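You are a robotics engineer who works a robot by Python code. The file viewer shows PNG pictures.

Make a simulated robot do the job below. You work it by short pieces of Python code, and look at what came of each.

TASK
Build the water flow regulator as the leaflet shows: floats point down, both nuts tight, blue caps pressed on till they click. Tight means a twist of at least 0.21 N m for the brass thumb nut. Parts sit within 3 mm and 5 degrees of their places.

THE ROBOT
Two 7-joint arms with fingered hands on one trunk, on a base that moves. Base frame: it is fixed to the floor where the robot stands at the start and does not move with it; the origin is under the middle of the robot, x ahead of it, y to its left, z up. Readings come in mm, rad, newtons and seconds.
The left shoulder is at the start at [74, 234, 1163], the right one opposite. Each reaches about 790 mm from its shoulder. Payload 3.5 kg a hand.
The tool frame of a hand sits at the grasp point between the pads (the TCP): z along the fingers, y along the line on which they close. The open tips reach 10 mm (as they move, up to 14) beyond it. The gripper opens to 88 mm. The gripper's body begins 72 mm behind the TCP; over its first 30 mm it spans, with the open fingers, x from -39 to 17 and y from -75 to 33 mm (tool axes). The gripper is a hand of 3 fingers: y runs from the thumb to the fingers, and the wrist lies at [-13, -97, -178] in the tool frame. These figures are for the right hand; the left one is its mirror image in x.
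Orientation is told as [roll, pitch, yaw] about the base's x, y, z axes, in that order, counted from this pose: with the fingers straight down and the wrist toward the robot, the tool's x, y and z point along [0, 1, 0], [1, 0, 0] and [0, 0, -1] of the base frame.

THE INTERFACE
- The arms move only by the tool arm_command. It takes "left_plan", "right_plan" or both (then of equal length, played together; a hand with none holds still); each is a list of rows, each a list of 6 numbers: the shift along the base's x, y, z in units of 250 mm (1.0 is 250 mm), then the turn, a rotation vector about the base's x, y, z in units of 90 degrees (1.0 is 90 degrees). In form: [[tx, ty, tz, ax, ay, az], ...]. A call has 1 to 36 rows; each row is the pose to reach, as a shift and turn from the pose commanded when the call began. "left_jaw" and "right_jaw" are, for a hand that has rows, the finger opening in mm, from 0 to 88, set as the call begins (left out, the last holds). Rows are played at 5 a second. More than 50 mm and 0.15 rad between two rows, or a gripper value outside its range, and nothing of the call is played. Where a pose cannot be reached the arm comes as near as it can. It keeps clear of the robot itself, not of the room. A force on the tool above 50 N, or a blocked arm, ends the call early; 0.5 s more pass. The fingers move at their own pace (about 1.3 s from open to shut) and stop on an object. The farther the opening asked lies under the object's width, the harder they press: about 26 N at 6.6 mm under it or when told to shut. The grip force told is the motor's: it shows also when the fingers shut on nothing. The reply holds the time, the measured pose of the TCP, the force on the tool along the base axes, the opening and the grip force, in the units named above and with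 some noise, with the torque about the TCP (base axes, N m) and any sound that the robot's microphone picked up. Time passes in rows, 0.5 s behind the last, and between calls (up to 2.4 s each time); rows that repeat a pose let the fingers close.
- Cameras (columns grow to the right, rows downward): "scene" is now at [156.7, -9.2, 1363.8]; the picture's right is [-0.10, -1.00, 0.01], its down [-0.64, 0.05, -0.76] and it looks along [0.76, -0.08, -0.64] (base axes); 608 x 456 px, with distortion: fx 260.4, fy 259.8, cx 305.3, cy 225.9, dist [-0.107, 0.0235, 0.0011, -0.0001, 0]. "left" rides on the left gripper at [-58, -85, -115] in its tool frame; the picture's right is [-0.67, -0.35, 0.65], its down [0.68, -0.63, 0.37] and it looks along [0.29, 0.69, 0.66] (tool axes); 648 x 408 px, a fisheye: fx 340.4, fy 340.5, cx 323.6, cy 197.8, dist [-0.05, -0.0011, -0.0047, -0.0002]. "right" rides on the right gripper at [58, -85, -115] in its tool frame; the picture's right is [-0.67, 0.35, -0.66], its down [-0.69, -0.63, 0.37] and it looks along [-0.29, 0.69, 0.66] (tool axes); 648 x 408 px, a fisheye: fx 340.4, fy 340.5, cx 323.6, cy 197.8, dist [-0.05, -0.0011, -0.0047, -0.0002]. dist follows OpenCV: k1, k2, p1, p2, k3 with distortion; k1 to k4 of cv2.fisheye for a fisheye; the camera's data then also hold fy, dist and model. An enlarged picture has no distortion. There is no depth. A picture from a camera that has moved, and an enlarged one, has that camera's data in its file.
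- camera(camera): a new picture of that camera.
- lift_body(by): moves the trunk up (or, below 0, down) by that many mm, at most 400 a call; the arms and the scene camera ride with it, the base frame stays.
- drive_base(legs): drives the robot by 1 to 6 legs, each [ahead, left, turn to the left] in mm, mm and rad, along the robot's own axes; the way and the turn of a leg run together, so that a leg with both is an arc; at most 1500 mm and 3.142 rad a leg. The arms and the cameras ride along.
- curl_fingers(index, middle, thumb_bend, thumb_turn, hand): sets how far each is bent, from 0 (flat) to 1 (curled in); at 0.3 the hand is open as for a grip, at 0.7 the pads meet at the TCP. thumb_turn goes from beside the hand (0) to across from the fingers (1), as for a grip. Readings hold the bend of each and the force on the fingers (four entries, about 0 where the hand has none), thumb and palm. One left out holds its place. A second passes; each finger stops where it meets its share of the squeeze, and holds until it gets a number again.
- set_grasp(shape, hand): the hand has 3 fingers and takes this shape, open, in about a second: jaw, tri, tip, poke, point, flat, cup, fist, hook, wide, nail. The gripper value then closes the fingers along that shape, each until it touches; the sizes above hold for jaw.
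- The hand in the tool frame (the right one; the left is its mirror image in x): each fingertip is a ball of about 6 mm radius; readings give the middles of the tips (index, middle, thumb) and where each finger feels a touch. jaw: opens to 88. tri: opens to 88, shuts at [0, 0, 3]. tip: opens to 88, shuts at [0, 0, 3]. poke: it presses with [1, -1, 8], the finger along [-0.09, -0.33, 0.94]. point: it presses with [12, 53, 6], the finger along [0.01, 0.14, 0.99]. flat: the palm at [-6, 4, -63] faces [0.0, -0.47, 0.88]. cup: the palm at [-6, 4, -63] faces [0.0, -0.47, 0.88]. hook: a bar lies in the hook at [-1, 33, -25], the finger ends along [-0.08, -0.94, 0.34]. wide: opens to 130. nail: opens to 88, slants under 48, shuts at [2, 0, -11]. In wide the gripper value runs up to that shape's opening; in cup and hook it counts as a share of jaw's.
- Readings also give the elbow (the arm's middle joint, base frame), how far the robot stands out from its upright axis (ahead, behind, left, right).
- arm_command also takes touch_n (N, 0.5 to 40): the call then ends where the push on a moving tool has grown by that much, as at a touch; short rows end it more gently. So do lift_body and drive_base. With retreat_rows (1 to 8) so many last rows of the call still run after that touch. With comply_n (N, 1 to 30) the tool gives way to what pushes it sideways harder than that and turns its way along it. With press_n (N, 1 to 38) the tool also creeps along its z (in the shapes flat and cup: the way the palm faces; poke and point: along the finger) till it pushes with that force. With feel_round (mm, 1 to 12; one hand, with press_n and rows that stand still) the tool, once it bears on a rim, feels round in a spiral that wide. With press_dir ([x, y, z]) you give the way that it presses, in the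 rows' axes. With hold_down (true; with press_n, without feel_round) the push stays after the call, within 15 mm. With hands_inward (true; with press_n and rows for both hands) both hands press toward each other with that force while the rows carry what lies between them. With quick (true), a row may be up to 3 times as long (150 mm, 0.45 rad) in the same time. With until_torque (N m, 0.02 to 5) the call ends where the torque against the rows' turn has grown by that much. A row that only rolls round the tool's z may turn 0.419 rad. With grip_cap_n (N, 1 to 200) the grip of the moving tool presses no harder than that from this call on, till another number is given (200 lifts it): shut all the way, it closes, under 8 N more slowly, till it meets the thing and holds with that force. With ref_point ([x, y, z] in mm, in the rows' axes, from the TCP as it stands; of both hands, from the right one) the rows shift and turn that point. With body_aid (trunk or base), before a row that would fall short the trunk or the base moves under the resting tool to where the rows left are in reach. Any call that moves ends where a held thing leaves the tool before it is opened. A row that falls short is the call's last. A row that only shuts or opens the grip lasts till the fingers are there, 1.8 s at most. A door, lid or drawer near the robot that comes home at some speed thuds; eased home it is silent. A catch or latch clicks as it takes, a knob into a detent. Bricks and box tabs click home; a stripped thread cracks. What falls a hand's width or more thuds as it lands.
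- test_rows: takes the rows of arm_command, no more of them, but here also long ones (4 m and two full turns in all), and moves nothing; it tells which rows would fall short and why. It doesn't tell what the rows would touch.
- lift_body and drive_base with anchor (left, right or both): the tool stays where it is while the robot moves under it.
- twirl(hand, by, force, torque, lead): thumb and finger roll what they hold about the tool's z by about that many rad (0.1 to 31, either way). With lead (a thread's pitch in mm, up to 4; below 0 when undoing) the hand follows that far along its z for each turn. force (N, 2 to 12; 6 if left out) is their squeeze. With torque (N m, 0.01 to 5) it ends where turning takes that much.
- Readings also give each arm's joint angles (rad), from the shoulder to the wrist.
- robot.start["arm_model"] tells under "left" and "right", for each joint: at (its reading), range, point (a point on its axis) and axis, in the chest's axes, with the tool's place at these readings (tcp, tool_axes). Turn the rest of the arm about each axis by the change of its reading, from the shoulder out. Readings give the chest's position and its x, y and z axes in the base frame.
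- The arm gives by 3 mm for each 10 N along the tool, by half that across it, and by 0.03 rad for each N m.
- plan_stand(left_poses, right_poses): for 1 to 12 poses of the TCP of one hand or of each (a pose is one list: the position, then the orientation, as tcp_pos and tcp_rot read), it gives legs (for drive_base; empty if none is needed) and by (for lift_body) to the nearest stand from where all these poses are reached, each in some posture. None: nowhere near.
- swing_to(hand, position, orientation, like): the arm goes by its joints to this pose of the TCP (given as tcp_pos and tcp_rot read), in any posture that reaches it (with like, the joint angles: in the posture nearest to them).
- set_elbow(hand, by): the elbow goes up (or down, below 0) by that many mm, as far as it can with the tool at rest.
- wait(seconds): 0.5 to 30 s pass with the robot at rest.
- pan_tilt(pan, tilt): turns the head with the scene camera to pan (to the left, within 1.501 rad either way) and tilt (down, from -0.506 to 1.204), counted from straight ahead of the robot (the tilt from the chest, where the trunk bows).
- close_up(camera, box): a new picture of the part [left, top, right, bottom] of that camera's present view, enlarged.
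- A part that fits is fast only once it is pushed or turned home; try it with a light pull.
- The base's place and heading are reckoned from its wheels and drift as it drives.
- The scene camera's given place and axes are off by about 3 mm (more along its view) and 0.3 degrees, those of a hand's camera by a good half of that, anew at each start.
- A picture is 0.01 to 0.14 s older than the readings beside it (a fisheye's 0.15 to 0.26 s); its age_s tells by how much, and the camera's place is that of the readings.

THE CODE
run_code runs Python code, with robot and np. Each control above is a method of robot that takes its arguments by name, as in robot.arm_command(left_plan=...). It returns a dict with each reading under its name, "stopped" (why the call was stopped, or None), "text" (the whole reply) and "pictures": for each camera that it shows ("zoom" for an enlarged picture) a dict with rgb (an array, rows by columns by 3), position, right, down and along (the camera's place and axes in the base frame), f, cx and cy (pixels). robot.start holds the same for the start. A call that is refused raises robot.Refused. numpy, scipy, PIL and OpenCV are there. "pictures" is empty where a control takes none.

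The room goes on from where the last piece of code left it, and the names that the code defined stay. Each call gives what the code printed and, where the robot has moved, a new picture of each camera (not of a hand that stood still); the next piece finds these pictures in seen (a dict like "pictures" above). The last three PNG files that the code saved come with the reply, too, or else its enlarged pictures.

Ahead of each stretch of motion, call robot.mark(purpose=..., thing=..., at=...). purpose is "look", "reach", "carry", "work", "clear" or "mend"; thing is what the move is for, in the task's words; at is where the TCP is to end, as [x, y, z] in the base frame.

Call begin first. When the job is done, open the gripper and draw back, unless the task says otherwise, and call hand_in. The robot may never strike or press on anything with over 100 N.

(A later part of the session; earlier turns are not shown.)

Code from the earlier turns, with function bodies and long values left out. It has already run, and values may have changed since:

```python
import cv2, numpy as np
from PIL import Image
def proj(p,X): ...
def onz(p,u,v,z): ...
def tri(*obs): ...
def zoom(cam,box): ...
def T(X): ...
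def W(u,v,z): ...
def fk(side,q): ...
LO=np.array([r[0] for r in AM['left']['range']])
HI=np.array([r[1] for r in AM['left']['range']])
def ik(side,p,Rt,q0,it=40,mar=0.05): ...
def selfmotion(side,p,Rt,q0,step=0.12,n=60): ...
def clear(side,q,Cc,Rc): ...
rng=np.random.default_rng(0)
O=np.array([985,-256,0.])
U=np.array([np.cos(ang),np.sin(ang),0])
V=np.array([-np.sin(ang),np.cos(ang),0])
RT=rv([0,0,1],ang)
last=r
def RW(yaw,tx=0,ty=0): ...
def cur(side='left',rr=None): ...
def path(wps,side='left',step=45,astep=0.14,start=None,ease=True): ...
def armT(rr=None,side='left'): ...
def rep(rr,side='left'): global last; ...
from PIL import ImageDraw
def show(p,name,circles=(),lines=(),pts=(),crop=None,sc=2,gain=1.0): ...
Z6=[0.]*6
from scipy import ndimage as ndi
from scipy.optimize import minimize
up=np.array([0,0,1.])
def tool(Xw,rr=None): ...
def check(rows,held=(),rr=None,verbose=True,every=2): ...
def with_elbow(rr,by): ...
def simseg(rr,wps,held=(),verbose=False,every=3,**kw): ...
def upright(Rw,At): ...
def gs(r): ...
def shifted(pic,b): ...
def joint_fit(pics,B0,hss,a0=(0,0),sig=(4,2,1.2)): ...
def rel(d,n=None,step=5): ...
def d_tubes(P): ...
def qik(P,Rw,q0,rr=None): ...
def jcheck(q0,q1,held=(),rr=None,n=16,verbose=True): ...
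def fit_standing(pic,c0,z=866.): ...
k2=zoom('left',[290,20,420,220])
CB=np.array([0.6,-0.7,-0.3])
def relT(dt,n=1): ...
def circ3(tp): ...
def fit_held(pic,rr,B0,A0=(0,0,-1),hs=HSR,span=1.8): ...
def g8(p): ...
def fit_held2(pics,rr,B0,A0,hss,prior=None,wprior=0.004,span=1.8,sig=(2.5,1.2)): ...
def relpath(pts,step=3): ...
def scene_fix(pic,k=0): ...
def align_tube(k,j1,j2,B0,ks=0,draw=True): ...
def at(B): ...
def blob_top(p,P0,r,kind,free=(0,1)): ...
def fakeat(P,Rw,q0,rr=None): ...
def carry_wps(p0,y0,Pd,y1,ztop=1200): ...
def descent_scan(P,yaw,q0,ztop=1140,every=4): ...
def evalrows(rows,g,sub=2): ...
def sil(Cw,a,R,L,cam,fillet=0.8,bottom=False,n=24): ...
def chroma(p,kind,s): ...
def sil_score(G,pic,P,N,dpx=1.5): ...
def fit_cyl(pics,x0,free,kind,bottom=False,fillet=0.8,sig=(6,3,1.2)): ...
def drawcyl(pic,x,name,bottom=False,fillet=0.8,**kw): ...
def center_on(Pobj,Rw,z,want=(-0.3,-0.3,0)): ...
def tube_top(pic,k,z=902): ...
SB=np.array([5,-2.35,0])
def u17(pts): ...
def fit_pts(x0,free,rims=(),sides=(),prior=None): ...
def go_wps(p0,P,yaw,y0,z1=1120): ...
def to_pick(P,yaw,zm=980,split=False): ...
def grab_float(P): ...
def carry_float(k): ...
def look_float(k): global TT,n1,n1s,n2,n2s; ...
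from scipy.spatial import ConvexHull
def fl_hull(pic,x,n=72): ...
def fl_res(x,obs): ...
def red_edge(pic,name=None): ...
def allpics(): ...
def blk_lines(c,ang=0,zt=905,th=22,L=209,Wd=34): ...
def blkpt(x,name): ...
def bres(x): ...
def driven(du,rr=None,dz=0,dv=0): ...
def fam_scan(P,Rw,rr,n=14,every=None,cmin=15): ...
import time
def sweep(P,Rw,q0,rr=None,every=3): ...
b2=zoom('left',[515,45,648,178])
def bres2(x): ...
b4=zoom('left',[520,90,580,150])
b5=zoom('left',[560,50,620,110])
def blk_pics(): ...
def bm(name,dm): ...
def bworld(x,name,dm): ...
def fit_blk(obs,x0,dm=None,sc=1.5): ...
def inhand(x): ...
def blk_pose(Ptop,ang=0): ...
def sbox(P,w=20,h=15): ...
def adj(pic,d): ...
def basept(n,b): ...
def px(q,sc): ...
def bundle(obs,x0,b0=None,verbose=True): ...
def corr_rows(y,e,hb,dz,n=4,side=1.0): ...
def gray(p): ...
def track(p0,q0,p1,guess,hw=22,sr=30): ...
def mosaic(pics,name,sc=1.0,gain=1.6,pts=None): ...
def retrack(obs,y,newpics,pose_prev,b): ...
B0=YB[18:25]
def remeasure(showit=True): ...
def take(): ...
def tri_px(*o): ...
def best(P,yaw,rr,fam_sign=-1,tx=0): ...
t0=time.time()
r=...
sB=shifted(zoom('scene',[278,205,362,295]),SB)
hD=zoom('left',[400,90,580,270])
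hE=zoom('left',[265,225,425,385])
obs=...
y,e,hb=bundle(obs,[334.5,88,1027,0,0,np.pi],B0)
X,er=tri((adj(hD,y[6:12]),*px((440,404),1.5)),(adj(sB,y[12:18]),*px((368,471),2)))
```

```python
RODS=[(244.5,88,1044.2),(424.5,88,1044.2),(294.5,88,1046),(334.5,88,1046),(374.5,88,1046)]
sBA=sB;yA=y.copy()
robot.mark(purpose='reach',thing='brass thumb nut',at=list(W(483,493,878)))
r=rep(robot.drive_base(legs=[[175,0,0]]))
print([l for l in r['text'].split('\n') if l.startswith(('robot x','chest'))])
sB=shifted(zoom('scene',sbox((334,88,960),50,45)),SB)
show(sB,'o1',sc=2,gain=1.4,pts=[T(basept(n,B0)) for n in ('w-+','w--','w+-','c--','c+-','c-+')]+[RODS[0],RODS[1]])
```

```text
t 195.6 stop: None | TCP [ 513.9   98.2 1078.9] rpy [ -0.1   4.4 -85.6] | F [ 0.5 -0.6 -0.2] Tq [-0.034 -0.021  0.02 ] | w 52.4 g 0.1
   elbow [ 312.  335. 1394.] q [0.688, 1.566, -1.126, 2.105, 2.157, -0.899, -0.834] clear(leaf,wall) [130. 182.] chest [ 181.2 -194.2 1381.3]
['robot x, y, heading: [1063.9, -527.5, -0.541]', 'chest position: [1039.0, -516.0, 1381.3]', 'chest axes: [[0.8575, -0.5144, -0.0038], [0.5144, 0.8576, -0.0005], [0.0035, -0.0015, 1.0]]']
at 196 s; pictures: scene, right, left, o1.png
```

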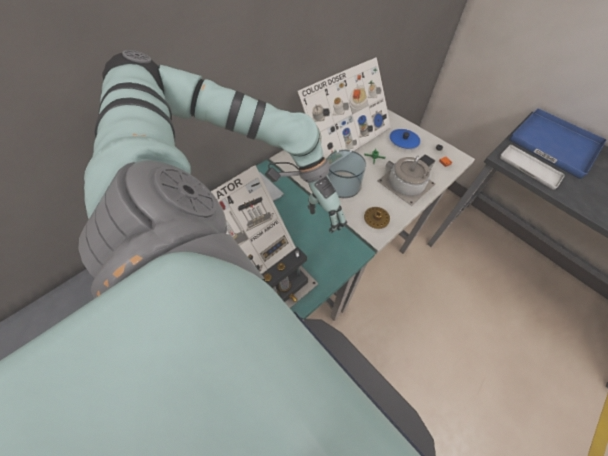

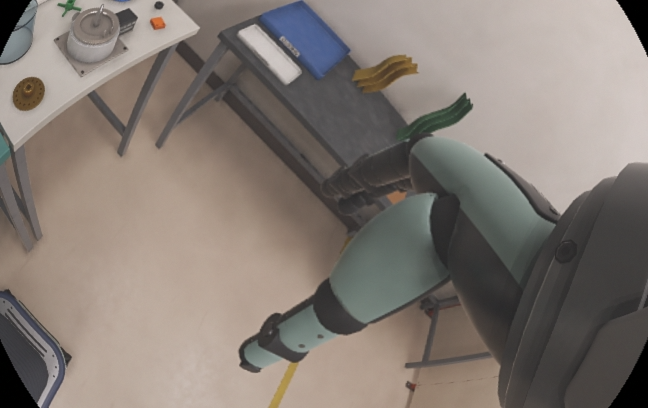

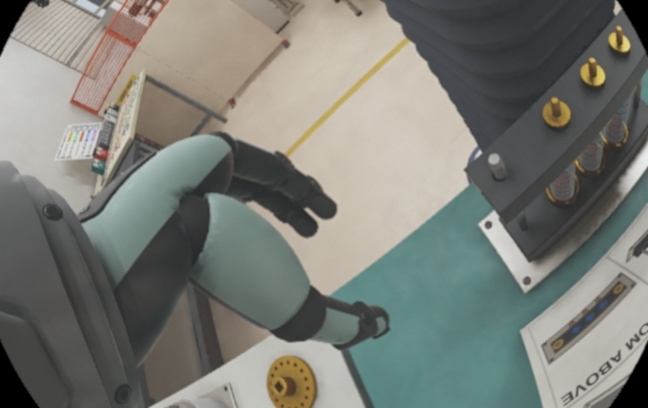

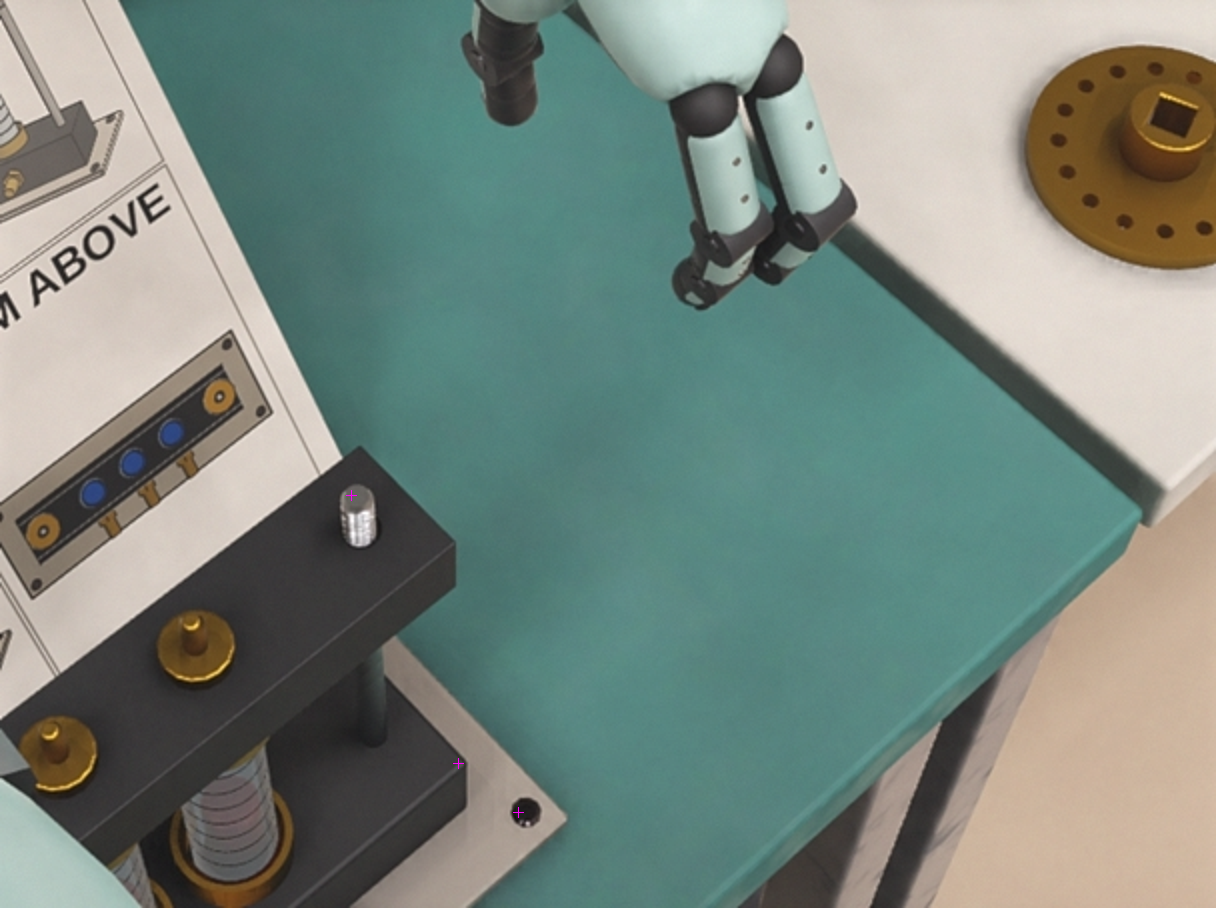

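```python
hD=zoom('left',[455,140,595,300]);show(hD,'o1',sc=1.7,gain=1.5)
hE=zoom('left',[530,45,620,135]);show(hE,'o2',sc=1.2,gain=1.5)
sL=shifted(zoom('scene',[215,150,305,240]),SB);show(sL,'o3',sc=2,gain=1.2,pts=[(478,308,1128),(541,488,880),(540,415,886),(483,493,880)])
```

```text
at 196 s; pictures: o1.png, o2.png, o3.png
```

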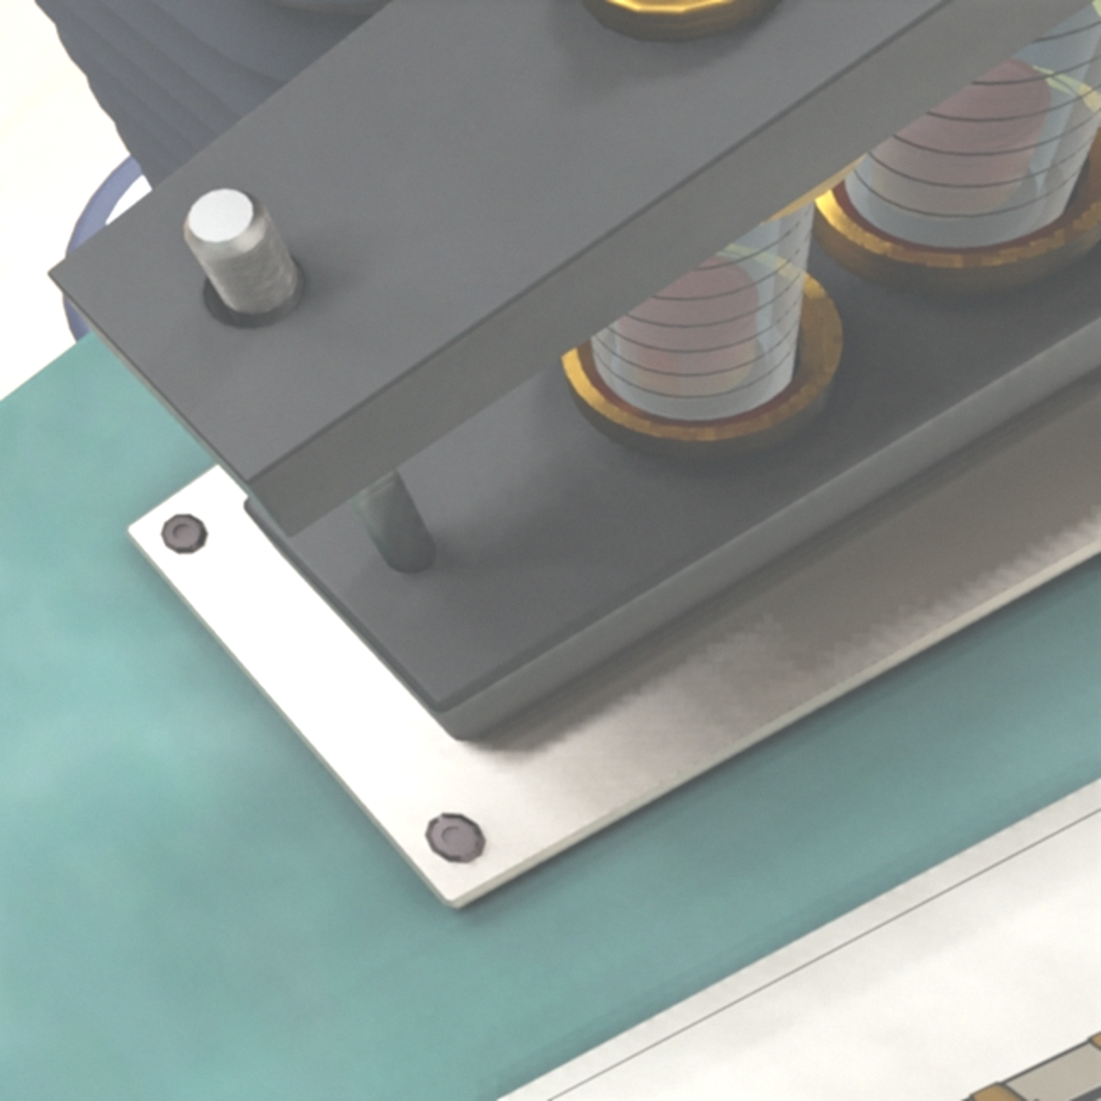

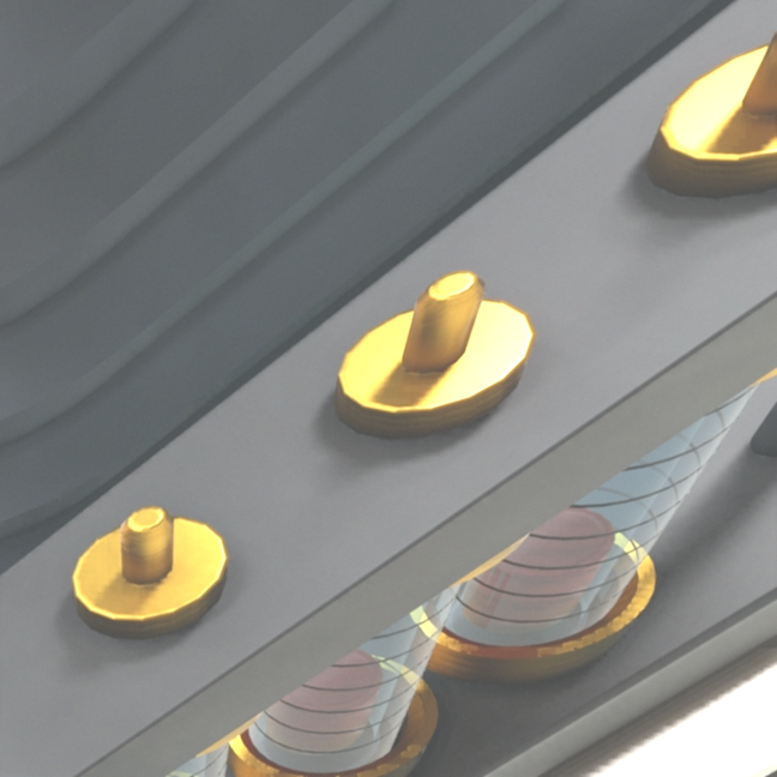

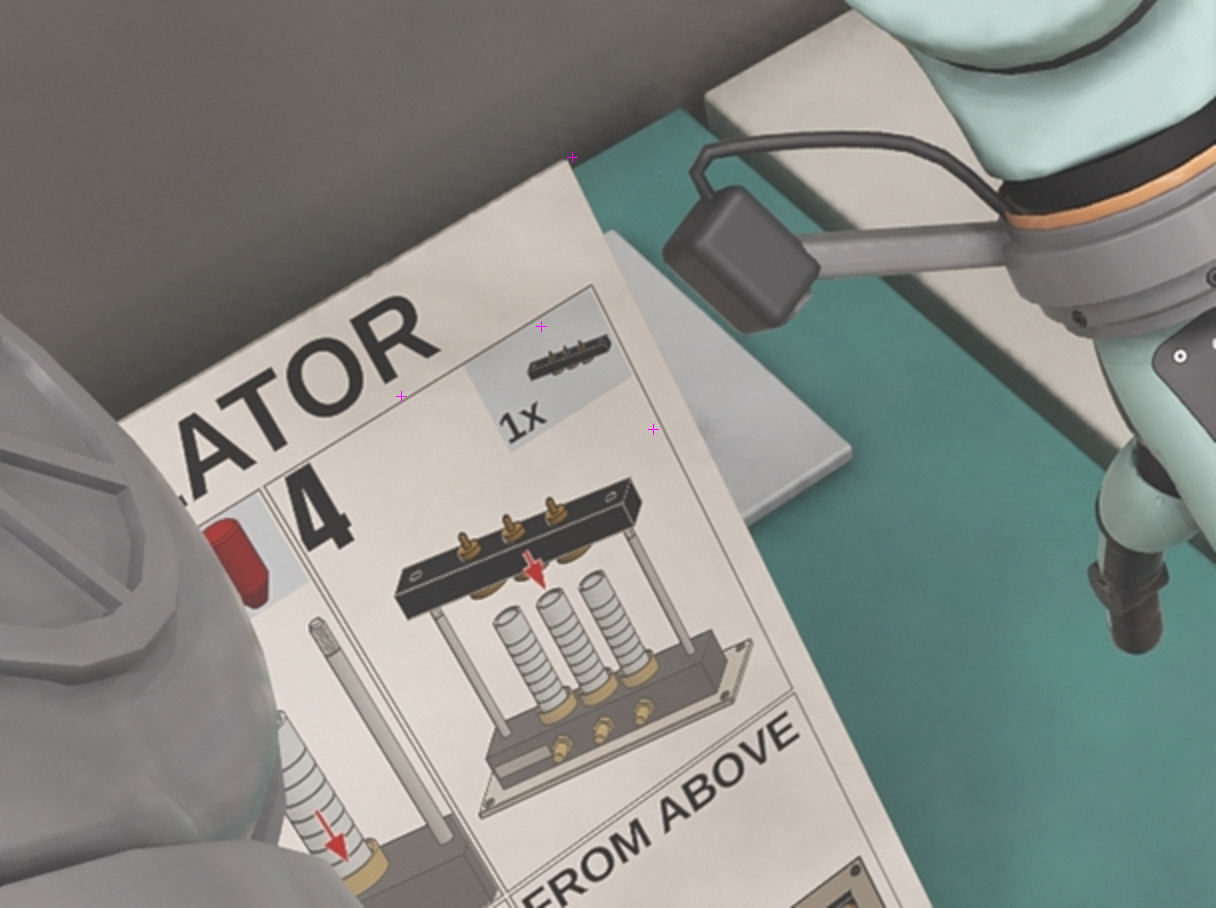

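```python
obs=[('h',hD,1.7,{'Bw++':(455,835),'Bw+-':(184,532),'Bc++':(441,712),'Bc+-':(243,503),'c-+t':(48,272),'c--t':(249,484),'c--b':(293,538),'R2':([(186,238),(388,560)],[(265,212),(433,545)])}),
('h',hE,1.2,{'s0':(146,519),'k0':(151,569),'s1':(451,286),'k1':(437,357)}),
('s',sB,2,{'Bw+-':(526,811),'Bc+-':(467,763),'c--t':(360,446),'c-+t':(457,544),'c-+b':(456,585),'s0':(190,620),'k0':(196,646),'s1':(50,730),'R2':([(340,502),(359,735)],[(375,500),(387,735)])})]
y,e,hb=bundle(obs,[334.5,88,1027,0,0,np.pi],B0)
X,er=tri((adj(hD,y[6:12]),*px((220,215),1.7)),(adj(sB,y[12:18]),*px((356,497),2)));print('rod2 top',T(X),er)
print('raw hand',T(onz(hD,*px((220,215),1.7),1044.2)),'raw scene',T(onz(sB,*px((356,497),2),1044.2)))
N1=np.array([483,493,880.]);RN=RW(40)
p0=T(cur()[0])
wpsN=[((512,120,1125),RW(-75,2)),((510,230,1180),RW(-40)),((505,340,1180),RW(0)),((488,460,1110),RW(33)),((483,493,1030),RN),((483,493,965),RN)]
g=simseg(last,wpsN,verbose=True,every=2)
g=simseg(g,[((483,493,880),RN)],verbose=True,every=1)
```

```text
rms 0.24 max 0.71 base []
hand d [-5.04 -1.09  0.76] [ 0.2  -0.1  -0.24] scene d [-3.3  -0.2  -0.55] [ 0.28  0.06 -0.64]
block top [ 335.     88.2  1027.08] rot err deg [ 1.06  0.16 -0.31]
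hole bottoms rel rods [  0.43   1.13 -39.39] [  0.43   0.15 -39.88]
rod2 top [ 423.974   87.229 1045.155] [0.34, 0.34]
raw hand [ 429.314   87.263 1044.2  ] raw scene [ 425.142   87.103 1044.2  ]
0 [ 511.  105. 1099.] elb [ 298.  339. 1408.] [ 0.68  1.64 -1.1   2.14  2.21 -0.87 -0.83] leaf,wall,rod,held [138. 180. 113.  78.] lim 0.38
2 [ 509.  143. 1147.] elb [ 253.  337. 1465.] [ 0.65  1.88 -1.06  2.19  2.4  -0.73 -0.86] leaf,wall,rod,held [131. 182. 156. 118.] lim 0.33
4 [ 508.  194. 1174.] elb [ 218.  323. 1506.] [ 0.64  2.06 -1.11  2.17  2.61 -0.62 -0.95] leaf,wall,rod,held [108. 196. 197. 100.] lim 0.25
6 [ 507.  242. 1182.] elb [ 201.  313. 1525.] [ 0.63  2.16 -1.18  2.13  2.7  -0.51 -0.95] leaf,wall,rod,held [ 89. 206. 231.  64.] lim 0.16
8 [ 506.  283. 1182.] elb [ 194.  305. 1537.] [ 0.57  2.21 -1.2   2.1   2.69 -0.37 -0.85] leaf,wall,rod,held [ 81. 202. 260.  41.] lim 0.17
10 [ 503.  325. 1182.] elb [ 198.  298. 1550.] [ 0.43  2.25 -1.15  2.06  2.67 -0.23 -0.69] leaf,wall,rod,held [ 84. 185. 282.  41.] lim 0.19
12 [ 499.  375. 1173.] elb [ 213.  295. 1555.] [ 0.22  2.26 -1.05  1.98  2.69 -0.1  -0.55] leaf,wall,rod,held [ 93. 159. 281.  61.] lim 0.18
14 [ 490.  431. 1140.] elb [ 242.  304. 1539.] [-0.13  2.2  -0.85  1.83  2.75  0.04 -0.45] leaf,wall,rod,held [106. 114. 282. 100.] lim 0.11
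16 [ 482.  483. 1073.] elb [ 269.  323. 1483.] [-1.09  2.09 -0.03  1.55  2.84  0.12 -0.4 ] leaf,wall,rod,held [ 78.  58. 294. 150.] lim 0.02
18 [480. 493. 988.] elb [ 280.  343. 1409.] [ 0.77  1.68 -1.92  1.42  2.8   0.2  -0.52] leaf,wall,rod,held [ 49.  47. 279. 154.] lim 0.07
19 [480. 493. 967.] elb [ 284.  343. 1389.] [ 0.67  1.62 -1.83  1.36  2.72  0.21 -0.45] leaf,wall,rod,held [ 49.  47. 275. 150.] lim 0.14
rows 20 worst leaf,wall,rod/held,limit [49.12 47.32 37.16  0.02]
0 [480. 493. 924.] elb [ 288.  340. 1348.] [ 0.51  1.5  -1.69  1.22  2.61  0.21 -0.36] leaf,wall,rod,held [ 49.  47. 271. 142.] lim 0.26
1 [480. 493. 882.] elb [ 287.  330. 1301.] [ 0.38  1.35 -1.54  1.04  2.5   0.17 -0.28] leaf,wall,rod,held [ 49.  47. 254. 134.] lim 0.37
rows 2 worst leaf,wall,rod/held,limit [ 49.15  47.35 134.08   0.26]
at 196 s; pictures: none, as the robot has not moved
```

```python
O_A=O.copy();O=O+U*4.0+V*0.5
for yaw in (15,30,45,60):
    print('yaw',yaw);Cc,Rc=armT();Rw=RW(yaw);p=Rc.T@(N1-Cc);Rt=Rc.T@RT.T@Rw;fam=[]
    for k in range(12):
        q=ik('left',p,Rt,rng.uniform(LO+.1,HI-.1),80)
        if q is None or any(np.abs(np.array(f)-q).max(1).min()<0.15 for f in fam):continue
        fam.append(selfmotion('left',p,Rt,q,step=0.15))
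    for f in fam:
        rowsf=[(q,Cc+Rc@fk('left',q)[2][3],clear('left',q,Cc,Rc)) for q in f];rowsf=[a for a in rowsf if min(a[2])>15];rowsf.sort(key=lambda a:a[0][2])
        if rowsf: print('  fam')
        for q,e_,c_ in rowsf[::max(1,len(rowsf)//5)]: print('    ',q.round(2),e_.round(0),np.round(c_))
```

```text
yaw 15
  fam
     [ 0.7   1.14 -2.49  0.74 -1.39 -0.74 -1.92] [ 343.  302. 1279.] [49. 45.]
     [ 0.61  1.21 -2.18  0.74 -1.67 -0.63 -1.93] [ 325.  311. 1282.] [53. 45.]
     [ 0.5   1.25 -1.88  0.75 -1.96 -0.54 -1.89] [ 307.  317. 1280.] [56. 45.]
     [ 0.38  1.26 -1.6   0.75 -2.27 -0.46 -1.79] [ 291.  320. 1276.] [56. 45.]
     [ 0.28  1.25 -1.35  0.75 -2.59 -0.42 -1.65] [ 276.  321. 1270.] [53. 45.]
  fam
     [ 0.68  1.16 -2.43  0.74  1.33  0.72  0.84] [ 339.  304. 1280.] [50. 45.]
     [ 0.5   1.25 -1.89  0.75  0.91  0.54  0.98] [ 307.  317. 1280.] [56. 45.]
     [ 0.31  1.26 -1.42  0.75  0.43  0.43  1.23] [ 281.  321. 1272.] [54. 45.]
     [ 0.16  1.22 -1.04  0.74 -0.1   0.4   1.54] [ 260.  319. 1260.] [48. 45.]
     [ 0.04  1.15 -0.67  0.74 -0.67  0.43  1.84] [ 244.  314. 1243.] [39. 45.]
     [-0.03  1.03 -0.27  0.73 -1.25  0.55  2.03] [ 231.  302. 1220.] [21. 45.]
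  fam
     [ 0.06  1.17 -0.74  0.74  2.79 -0.42 -1.14] [ 246.  315. 1247.] [41. 45.]
     [ 0.04  1.15 -0.66  0.74  2.68 -0.43 -1.08] [ 243.  313. 1243.] [39. 45.]
     [ 0.02  1.13 -0.59  0.74  2.57 -0.45 -1.02] [ 240.  312. 1239.] [35. 45.]
     [ 0.01  1.11 -0.51  0.73  2.46 -0.47 -0.96] [ 237.  309. 1235.] [32. 45.]
     [-0.01  1.08 -0.42  0.73  2.35 -0.5  -0.91] [ 235.  307. 1230.] [28. 45.]
     [-0.02  1.06 -0.34  0.73  2.25 -0.53 -0.86] [ 232.  304. 1225.] [24. 45.]
     [-0.03  1.03 -0.25  0.73  2.15 -0.56 -0.82] [ 230.  301. 1219.] [20. 45.]
     [-0.04  1.   -0.15  0.73  2.05 -0.6  -0.78] [ 228.  297. 1213.] [15. 45.]
yaw 30
  fam
     [ 0.79  1.19 -2.49  0.91 -1.12 -0.54 -2.13] [ 353.  305. 1299.] [47. 51.]
     [ 0.66  1.26 -2.15  0.92 -1.33 -0.41 -2.24] [ 328.  316. 1301.] [52. 51.]
     [ 0.51  1.31 -1.82  0.93 -1.54 -0.28 -2.29] [ 304.  323. 1297.] [54. 51.]
     [ 0.36  1.31 -1.52  0.93 -1.81 -0.18 -2.24] [ 284.  327. 1290.] [54. 51.]
     [ 0.26  1.31 -1.32  0.93 -2.14 -0.11 -2.06] [ 271.  327. 1284.] [52. 51.]
     [ 0.21  1.3  -1.21  0.92 -2.48 -0.09 -1.79] [ 264.  327. 1280.] [51. 51.]
     [ 0.18  1.29 -1.14  0.92 -2.81 -0.07 -1.5 ] [ 260.  327. 1277.] [50. 51.]
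  fam
     [ 0.13  1.27 -1.02  0.92  2.77 -0.08 -0.87] [ 252.  326. 1272.] [48. 51.]
     [ 0.11  1.26 -0.98  0.92  2.55 -0.09 -0.68] [ 250.  325. 1270.] [47. 51.]
     [ 0.08  1.25 -0.92  0.92  2.33 -0.1  -0.48] [ 246.  324. 1267.] [45. 51.]
     [ 0.05  1.23 -0.83  0.92  2.11 -0.13 -0.31] [ 241.  323. 1263.] [43. 51.]
     [ 0.    1.2  -0.71  0.91  1.9  -0.18 -0.16] [ 234.  320. 1255.] [40. 51.]
     [-0.05  1.14 -0.52  0.91  1.71 -0.26 -0.07] [ 224.  315. 1243.] [32. 51.]
     [-0.1   1.06 -0.31  0.91  1.57 -0.37 -0.05] [ 215.  306. 1226.] [21. 51.]
  fam
     [ 0.77  1.2  -2.45  0.91  1.72  0.53  0.72] [ 350.  307. 1300.] [48. 51.]
     [ 0.41  1.31 -1.62  0.93  1.34  0.21  0.75] [ 291.  326. 1293.] [54. 51.]
     [ 0.21  1.3  -1.21  0.92  0.62  0.09  1.31] [ 264.  327. 1280.] [51. 51.]
     [ 0.15  1.28 -1.07  0.92 -0.15  0.07  2.  ] [ 255.  326. 1274.] [48. 51.]
     [ 0.07  1.24 -0.89  0.92 -0.94  0.11  2.66] [ 245.  324. 1266.] [45. 51.]
     [-0.08  1.09 -0.38  0.91 -1.69  0.33  2.92] [ 218.  309. 1232.] [25. 51.]
yaw 45
  fam
     [ 0.48  1.33 -1.7   1.03 -0.31 -0.21  2.87] [ 300.  326. 1303.] [46. 46.]
     [ 0.36  1.33 -1.46  1.03 -0.   -0.19  2.42] [ 283.  329. 1296.] [45. 46.]
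     [ 0.24  1.32 -1.23  1.03  0.31 -0.2   1.99] [ 267.  329. 1287.] [43. 46.]
     [ 0.11  1.28 -0.97  1.03  0.61 -0.24  1.56] [ 250.  327. 1274.] [40. 46.]
     [-0.03  1.19 -0.64  1.02  0.83 -0.34  1.15] [ 228.  320. 1253.] [31. 46.]
  fam
     [ 0.16  1.3  -1.08  1.03 -2.75  0.22 -1.53] [ 257.  328. 1280.] [41. 46.]
     [ 0.1   1.27 -0.94  1.02 -2.63  0.25 -1.75] [ 248.  326. 1273.] [39. 46.]
     [ 0.03  1.23 -0.79  1.02 -2.54  0.29 -1.97] [ 238.  324. 1264.] [36. 46.]
     [-0.03  1.18 -0.61  1.02 -2.48  0.34 -2.19] [ 227.  319. 1251.] [30. 46.]
     [-0.09  1.11 -0.43  1.01 -2.46  0.41 -2.39] [ 217.  311. 1236.] [22. 46.]
  fam
     [ 0.85  1.2  -2.48  1.02 -0.69 -0.41 -2.45] [ 362.  304. 1310.] [39. 46.]
     [ 0.81  1.23 -2.38  1.02 -0.68 -0.37 -2.55] [ 353.  308. 1311.] [41. 46.]
     [ 0.77  1.25 -2.28  1.02 -0.67 -0.34 -2.64] [ 345.  312. 1311.] [42. 46.]
     [ 0.73  1.27 -2.19  1.03 -0.64 -0.32 -2.75] [ 338.  316. 1311.] [43. 46.]
     [ 0.69  1.29 -2.1   1.03 -0.61 -0.29 -2.85] [ 330.  318. 1310.] [44. 46.]
     [ 0.65  1.3  -2.01  1.03 -0.56 -0.27 -2.95] [ 324.  320. 1309.] [45. 46.]
yaw 60
  fam
     [ 0.75  1.28 -2.12  1.08  0.2  -0.34  2.9 ] [ 341.  315. 1314.] [34. 42.]
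     [ 0.61  1.31 -1.86  1.08  0.35 -0.36  2.6 ] [ 320.  322. 1309.] [35. 42.]
     [ 0.46  1.33 -1.58  1.08  0.49 -0.4   2.32] [ 299.  326. 1301.] [35. 42.]
     [ 0.29  1.31 -1.27  1.08  0.59 -0.45  2.07] [ 277.  328. 1289.] [34. 42.]
     [ 0.12  1.26 -0.94  1.08  0.66 -0.52  1.83] [ 254.  325. 1271.] [30. 42.]
     [-0.01  1.17 -0.61  1.07  0.69 -0.6   1.6 ] [ 232.  317. 1248.] [21. 42.]
  fam
     [ 0.91  1.18 -2.51  1.07 -0.08 -0.35 -2.84] [ 375.  298. 1316.] [28. 42.]
     [ 0.88  1.2  -2.44  1.07 -0.02 -0.34 -2.95] [ 368.  302. 1316.] [30. 42.]
at 196 s; pictures: none, as the robot has not moved
```

```python
TA=lambda X:T(np.array(X)+(O-O_A))
V1=[(360,288),(465,290),(545,328),(577,400),(543,481),(467,541),(364,572),(264,566),(193,521),(163,458),(189,383),(258,323)]
V2=[(359,354),(439,358),(490,389),(497,437),(458,492),(388,531),(306,547),(233,541),(186,508),(182,469),(214,414),(277,375)]
for pic,Vs in ((b4,V1),(b5,V2)):
    for z in (878,882,886):
        P=np.array([TA(onz(pic,*px(q,1.3),z)) for q in Vs]);c=P.mean(0);d=P[:,:2]-c[:2]
        a=np.angle(np.exp(12j*np.arctan2(d[:,1],d[:,0])).mean())/12
        print(z,c.round(1),'R',np.linalg.norm(d,axis=1).mean().round(2),'vertex angle',np.degrees(a).round(1))
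for z in (878,882,886): print(z,[TA(onz(p,*px(q,2),z)).round(1) for p,q in ((k2,(385,414)),(k2,(353,289)),(k2,(555,66)))],TA(onz(b2,*px((1013,1125),2),z+4)).round(1))
```

```text
878 [485.2 495.9 878. ] R 15.4 vertex angle 14.6
882 [483.6 494.6 882. ] R 15.16 vertex angle 14.6
886 [482.  493.3 886. ] R 14.93 vertex angle 14.6
878 [546.2 490.  878. ] R 15.44 vertex angle 2.1
882 [543.7 488.7 882. ] R 15.21 vertex angle 2.1
886 [541.1 487.5 886. ] R 14.97 vertex angle 2.1
878 [array([500.4, 495.3, 878. ]), array([562.1, 489.6, 878. ]), array([564.6, 413.7, 878. ])] [544.9 414.3 882. ]
882 [array([492.9, 493.7, 882. ]), array([553.6, 488. , 882. ]), array([556.1, 413.4, 882. ])] [542.3 414.3 886. ]
886 [array([485.5, 492.1, 886. ]), array([545.2, 486.5, 886. ]), array([547.6, 413.1, 886. ])] [539.7 414.2 890. ]
at 196 s; pictures: none, as the robot has not moved
```

```python
N1=np.array([481.5,492.5,887.]);RN=RW(56)
wpsN=[((509,120,1122),RW(-75,2)),((510,225,1175),RW(-42)),((505,335,1178),RW(0)),((488,455,1115),RW(42)),((481.5,492,1040),RW(55)),((481.5,492.5,975),RN)]
rows=path(wpsN);qs=check(rows,every=3);print(robot.test_rows(left_plan=rows)['text'][:300])
r=rep(robot.arm_command(left_plan=rows))
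r=rep(robot.set_grasp(shape='tip',hand='left'));gs(r)
```

```text
0 [ 507.  105. 1098.] elb [ 294.  339. 1407.] [ 0.68  1.63 -1.1   2.13  2.21 -0.87 -0.83] leaf,wall,rod,held [137. 180. 110.  74.] lim 0.38
3 [ 507.  170. 1159.] elb [ 231.  331. 1485.] [ 0.63  1.97 -1.07  2.17  2.51 -0.67 -0.92] leaf,wall,rod,held [115. 188. 174. 113.] lim 0.35
6 [ 507.  244. 1177.] elb [ 201.  314. 1521.] [ 0.61  2.14 -1.17  2.11  2.69 -0.5  -0.94] leaf,wall,rod,held [ 85. 205. 229.  61.] lim 0.18
9 [ 504.  304. 1179.] elb [ 195.  302. 1542.] [ 0.48  2.22 -1.15  2.08  2.65 -0.28 -0.74] leaf,wall,rod,held [ 79. 195. 270.  35.] lim 0.21
12 [ 499.  367. 1174.] elb [ 218.  290. 1561.] [ 0.13  2.28 -0.96  2.    2.66 -0.06 -0.49] leaf,wall,rod,held [ 90. 168. 282.  55.] lim 0.21
15 [ 489.  434. 1135.] elb [ 270.  291. 1548.] [-0.45  2.29 -0.62  1.84  2.84  0.15 -0.35] leaf,wall,rod,held [102. 108. 285. 102.] lim 0.02
18 [ 481.  479. 1083.] elb [ 321.  293. 1507.] [-1.08  2.34 -0.22  1.62  2.84  0.23 -0.03] leaf,wall,rod,held [ 82.  58. 294. 146.] lim 0.02
20 [ 481.  479. 1083.] elb [ 321.  293. 1507.] [-1.08  2.34 -0.22  1.62  2.84  0.23 -0.03] leaf,wall,rod,held [ 82.  58. 294. 146.] lim 0.02
rows 21 worst leaf,wall,rod/held,limit [78.25 58.3  35.11  0.02]
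every row is in reach
left fingertips at the last pose, as now bent (base frame): [[1684.0, -77.0, 976.0], [1679.0, -64.0, 976.0], [1624.0, -100.0, 976.0]]
t 201.9 stop: None | TCP [479.3 494.6 977.5] rpy [ 0.2  0.1 55.8] | F [-0.4  0.3  0. ] Tq [0.003 0.014 0.03 ] | w 52.4 g 0.1
   elbow [ 163.  296. 1219.] q [-0.293, 0.962, 0.243, 1.405, 0.848, -1.054, 1.075] clear(leaf,wall) [34. 42.] chest [ 173.1 -194.5 1382.1]
    ["left joints allow a turn about the tool's z of: [1.396, -1.92]"]
t 202.8 stop: None | TCP [479.4 494.6 977.8] rpy [ 0.2  0.  55.8] | F [ 0.1  0.2 -0.7] Tq [ 0.002 -0.022  0.01 ] | w 84.7 g 0.1
   elbow [ 163.  296. 1219.] q [-0.293, 0.963, 0.243, 1.405, 0.848, -1.054, 1.075] clear(leaf,wall) [35. 42.] chest [ 173.1 -194.5 1382.1]
   tips [[-0.8, 46.9, 3.0], [7.8, -2.2, -37.7], [-0.1, -50.4, 0.8]] F [0.0, 0.1, 0.0, 0.0, 0.1, 0.0] touch None
at 203 s; pictures: scene, left
```

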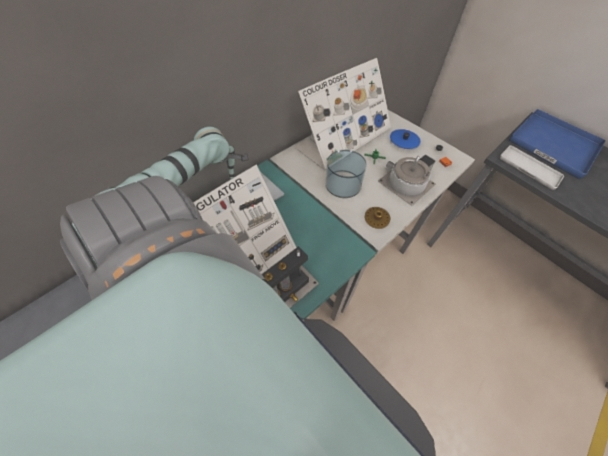

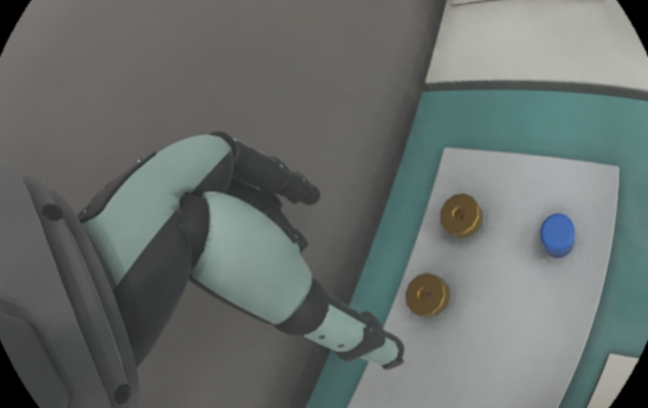

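```python
def poly_hull_score(G,pic,x,dpx):
    # x = u,v,ztop,R,h,ang,tu,tv ; silhouette score of a 12-sided head
    ax=up+U*x[6]+V*x[7];ax=ax/np.linalg.norm(ax);e1=U-ax*(U@ax);e1/=np.linalg.norm(e1);e2=np.cross(ax,e1)
    th=x[5]+np.arange(12)*np.pi/6;ring=x[3]*(np.outer(np.cos(th),e1)+np.outer(np.sin(th),e2));C=W(*x[:3])
    q=proj(pic,np.vstack([C+ring,C+ring-ax*x[4]]));h=ConvexHull(q);v=q[h.vertices];pts=[];ns=[]
    for a,b in zip(v,np.roll(v,-1,0)):
        d=b-a;L=np.linalg.norm(d);n=np.array([d[1],-d[0]])/max(L,1e-6)
        for t in (0.2,0.5,0.8): pts.append(a+d*t);ns.append(np.r_[n,L])
    pts=np.array(pts);ns=np.array(ns)
    if G is None: return q,pts
    f=lambda P:ndi.map_coordinates(G,[P[:,1],P[:,0]],order=1,mode='nearest')
    return np.sum((f(pts-ns[:,:2]*dpx)-f(pts+ns[:,:2]*dpx))*ns[:,2])/ns[:,2].sum()
def fit_nut(pics,x0,free,sig=(8,4,1.5)):
    x=np.array(x0,float);fr=list(free);scl=np.array([1,1,1,.3,.7,.08,.02,.02])[fr]
    for s in sig:
        Gs=[chroma(p,'brass',s) for p in pics]
        def f(y):
            xx=x.copy();xx[fr]+=y*scl;return -np.mean([poly_hull_score(G,p,xx,s) for G,p in zip(Gs,pics)])
        o=minimize(f,np.zeros(len(fr)),method='Nelder-Mead',options=dict(initial_simplex=np.vstack([np.zeros(len(fr)),np.eye(len(fr))*s*0.2]),xatol=0.01,fatol=1e-5,maxiter=3000));x[fr]+=o.x*scl
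    return x,-o.fun
def drawnut(pic,x,name,sc=1.3,gain=1.5):
    q,_=poly_hull_score(None,pic,x,0);im=pic['rgb'].astype(float);im=np.clip((im-np.median(im))*gain+128,0,255).astype(np.uint8)
    im=Image.fromarray(im).resize((int(im.shape[1]*sc),int(im.shape[0]*sc)),Image.BICUBIC);d=ImageDraw.Draw(im)
    for i,a in enumerate((q+.5)*sc-.5): d.ellipse([a[0]-2,a[1]-2,a[0]+2,a[1]+2],fill='red' if i<12 else 'blue')
    im.save(name+'.png')
u1=zoom('left',[388,255,468,335]);u2=zoom('left',[421,176,501,256]);u3=zoom('left',[522,200,592,270])
x,s_=fit_nut([u1],[481,493,887,15,8,np.radians(14.6),0,0],(0,1,4,5));print(x.round(2),s_);drawnut(u1,x,'o1')
x2,s_=fit_nut([u2],[540,487,887,15,8,np.radians(2),0,0],(0,1,4,5));print(x2.round(2),s_);drawnut(u2,x2,'o2')
for by in (0,80,110,140):
    g=with_elbow(last,by);print(by,g['left_joint angles'].round(2));check(path([((x[0],x[1],886),RN)],step=25),rr=g,every=6)
```

```text
[478.51 493.07 887.    15.     9.9    0.25   0.     0.  ] 0.36689161176542917
[537.56 487.39 887.    15.    10.     0.04   0.     0.  ] 0.3630828664241924
0 [-0.29  0.96  0.24  1.4   0.85 -1.05  1.08]
0 [478. 494. 968.] elb [ 164.  294. 1213.] [-0.28  0.95  0.23  1.37  0.82 -1.02  1.06] leaf,wall,rod,held [ 28.  42. 206. 151.] lim 0.87
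4 [477. 492. 888.] elb [ 194.  272. 1182.] [-0.15  0.84  0.12  1.09  0.67 -0.78  0.95] leaf,wall,rod,held [-21.  43. 171. 134.] lim 1.0
rows 5 worst leaf,wall,rod/held,limit [-20.59  41.98 134.14   0.87]
80 [-0.31  1.31 -0.18  1.4   0.9  -0.79  1.41]
0 [478. 494. 968.] elb [ 180.  333. 1290.] [-0.28  1.28 -0.2   1.37  0.87 -0.78  1.4 ] leaf,wall,rod,held [ 45.  42. 254. 151.] lim 0.87
4 [477. 492. 888.] elb [ 204.  307. 1229.] [-0.13  1.07 -0.31  1.1   0.72 -0.63  1.3 ] leaf,wall,rod,held [ 14.  43. 214. 134.] lim 1.03
rows 5 worst leaf,wall,rod/held,limit [ 14.49  41.99 134.13   0.87]
110 [-0.24  1.43 -0.39  1.41  0.88 -0.7   1.55]
0 [478. 494. 968.] elb [ 195.  341. 1316.] [-0.22  1.39 -0.4   1.38  0.86 -0.69  1.54] leaf,wall,rod,held [ 45.  42. 264. 151.] lim 0.93
4 [477. 492. 888.] elb [ 214.  317. 1247.] [-0.08  1.15 -0.48  1.1   0.71 -0.57  1.44] leaf,wall,rod,held [ 24.  43. 226. 134.] lim 1.06
rows 5 worst leaf,wall,rod/held,limit [ 24.12  41.99 134.13   0.93]
140 [-0.05  1.56 -0.75  1.42  0.82 -0.58  1.76]
0 [478. 494. 968.] elb [ 221.  346. 1347.] [-0.05  1.52 -0.76  1.39  0.8  -0.57  1.75] leaf,wall,rod,held [ 45.  42. 273. 151.] lim 1.04
4 [477. 492. 888.] elb [ 234.  327. 1271.] [ 0.03  1.26 -0.79  1.11  0.66 -0.49  1.68] leaf,wall,rod,held [ 34.  43. 240. 134.] lim 1.07
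rows 5 worst leaf,wall,rod/held,limit [ 34.14  41.97 134.13   1.04]
at 203 s; pictures: o1.png, o2.png
```

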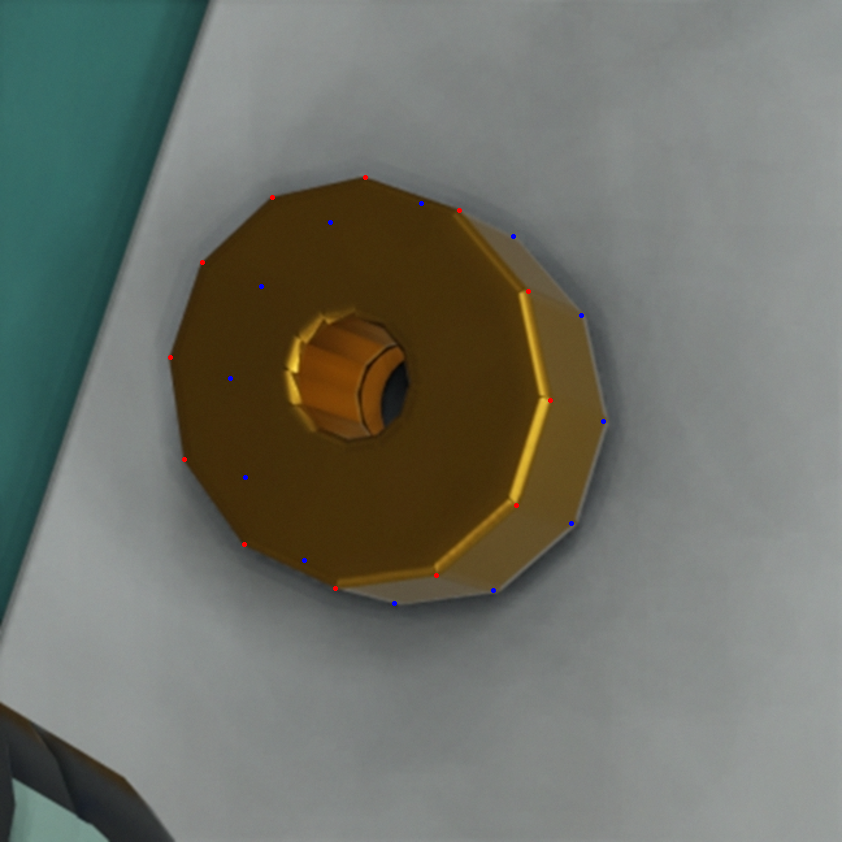

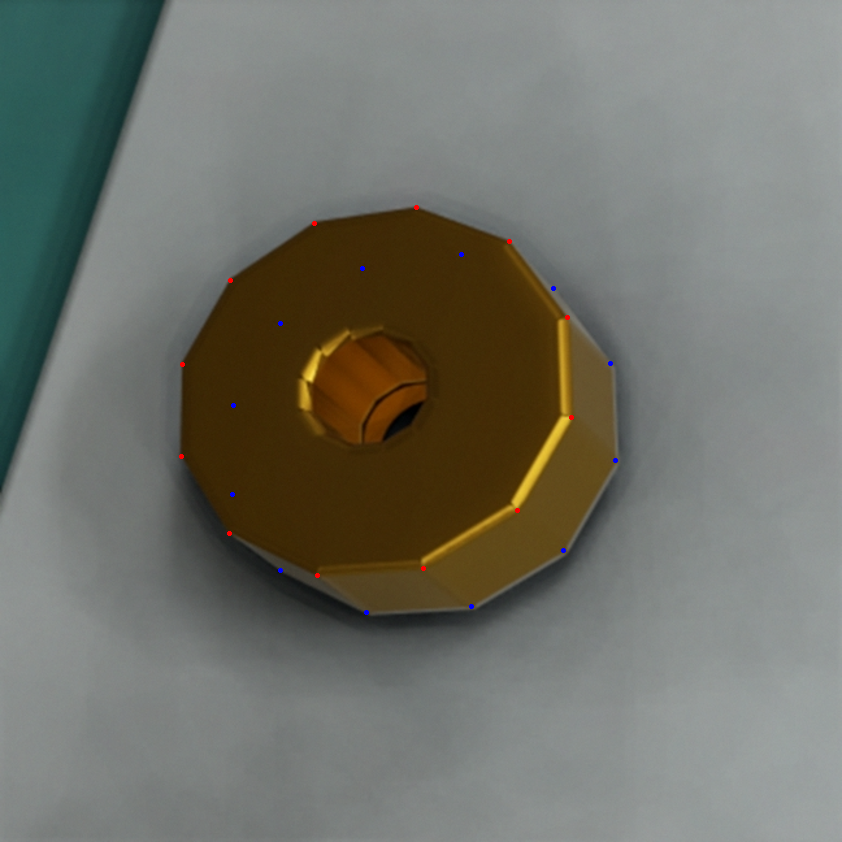

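```python
rep(robot.set_elbow(hand='left',by=140))
u1=zoom('left',[388,255,468,335]);x,s_=fit_nut([u1],x,(0,1,5));print(x.round(2),s_)
RN=RW(57)
Pn=center_on((x[0]+0.3,x[1]+0.8),RN,886,want=(0,0,0))
rows=path([(Pn,RN)],step=25);qs=check(rows,verbose=False);Cc,Rc=armT()
assert min(min(clear('left',q,Cc,Rc)) for q in qs)>25
r=rep(robot.arm_command(left_plan=rows,left_jaw=48));gs(r)
u4=zoom('left',[300,215,420,335])
xa,s_=fit_nut([u4],x,(0,1,2,5));print(xa.round(2),s_,tool(W(*xa[:3]))+CB);drawnut(u4,xa,'o1')
xb_,s_=fit_nut([u1,u4],xa,(0,1,2,3,4,5));print(xb_.round(2),s_,tool(W(*xb_[:3]))+CB)
```

```text
t 204.3 stop: None | TCP [479.  494.7 977.9] rpy [ 0.2  0.  55.8] | F [ 0.1 -0.1 -0.1] Tq [ 0.    0.   -0.03] | w 83.8 g 0.1
   elbow [ 218.  345. 1351.] q [-0.103, 1.541, -0.677, 1.421, 0.833, -0.599, 1.726] clear(leaf,wall) [45. 42.] chest [ 173.5 -194.3 1382.2]
[477.86 492.41 887.    15.     9.9    0.26   0.     0.  ] 0.3763342513817532
rows 5 worst leaf,wall,rod/held,limit [ 32.05  41.78 134.16   1.06]
t 205.8 stop: None | TCP [477.5 488.2 885.2] rpy [-0.   0.3 57.1] | F [-0.4 -0.5  0. ] Tq [-0.007  0.031 -0.01 ] | w 44.4 g 0.0
   elbow [ 234.  326. 1270.] q [0.01, 1.246, -0.744, 1.122, 0.672, -0.531, 1.679] clear(leaf,wall) [31. 46.] chest [ 173.5 -194.4 1382.1]
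    ["left joints allow a turn about the tool's z of: [1.047, -1.396]"]
   tips [[0.3, 28.7, 2.6], [6.2, -3.5, -38.1], [0.2, -27.9, 2.3]] F [0.0, 0.1, 0.1, 0.0, 0.2, 0.1] touch None
[479.02 492.81 885.57  15.     9.9    0.26   0.     0.  ] 0.3326799834228755 [ 1.863  3.971 -0.695]
[477.83 493.45 885.05  15.04  10.39   0.26   0.     0.  ] 0.24195347658746047 [ 3.201  3.86  -0.177]
at 206 s; pictures: scene, left, o1.png
```

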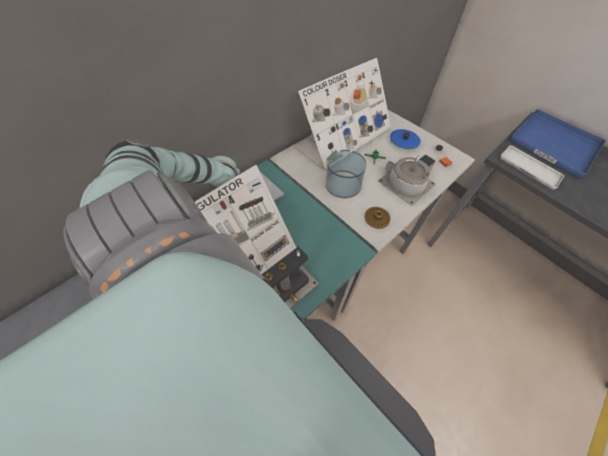

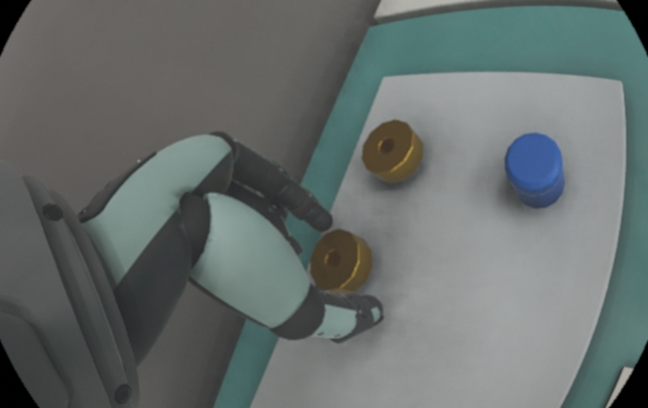

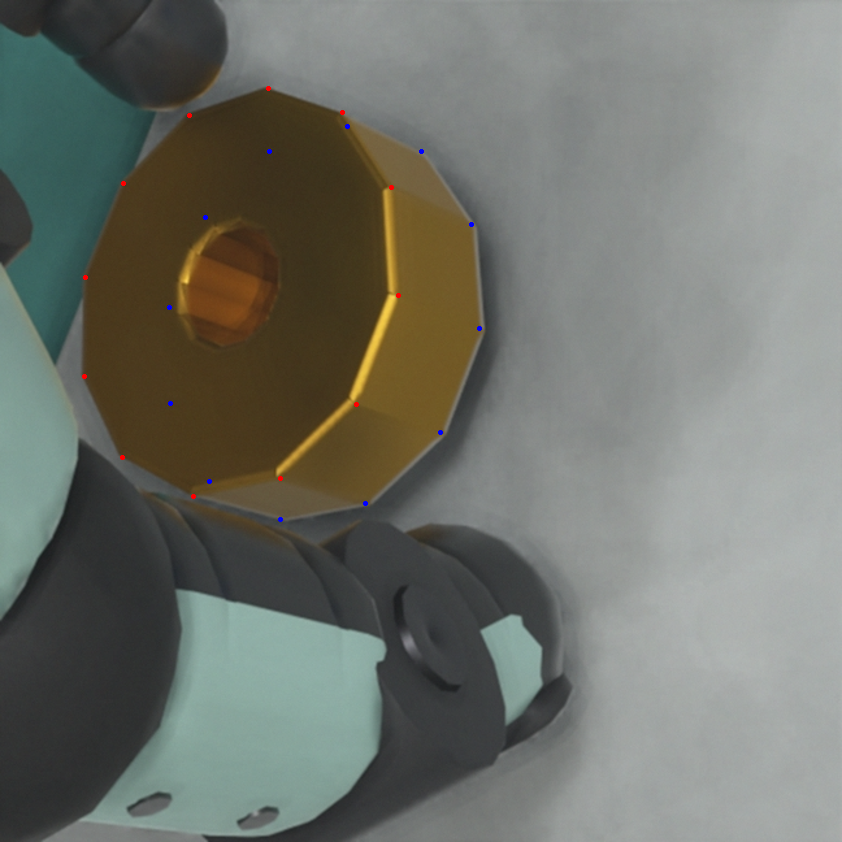

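```python
r=rep(robot.arm_command(left_plan=relT((2.2,3.7,2.6))*6,left_jaw=0,grip_cap_n=8));gs(r)
u4=zoom('left',[295,205,415,325])
xa,s_=fit_nut([u4],[479,492.8,885.5,15,9.9,0.26,0,0],(0,1,2,5));print(xa.round(2),s_,tool(W(*xa[:3]))+CB);drawnut(u4,xa,'o1')
```

```text
t 207.5 stop: None | TCP [477.5 494.7 883. ] rpy [-0.   0.2 57.1] | F [ 0.3 -0.5  0.3] Tq [0. 0. 0.] | w 25.6 g 7.9
   elbow [ 234.  323. 1265.] q [0.023, 1.239, -0.756, 1.091, 0.682, -0.51, 1.653] clear(leaf,wall) [32. 42.] chest [ 173.3 -194.3 1382.1]
    ["left joints allow a turn about the tool's z of: [1.047, -1.396]"]
   tips [[0.2, 16.6, 3.1], [6.5, -3.7, -44.2], [0.2, -19.8, 2.0]] F [7.5, 0.1, 0.0, 0.0, 7.8, 0.0] touch [[1.1, 13.7, 2.7], None, [-0.7, -16.5, 1.8]]
[477.4  491.47 887.26  15.     9.9    0.27   0.     0.  ] 0.21236544250991118 [-1.112 -3.46  -4.556]
at 207 s; pictures: scene, left, o1.png
```

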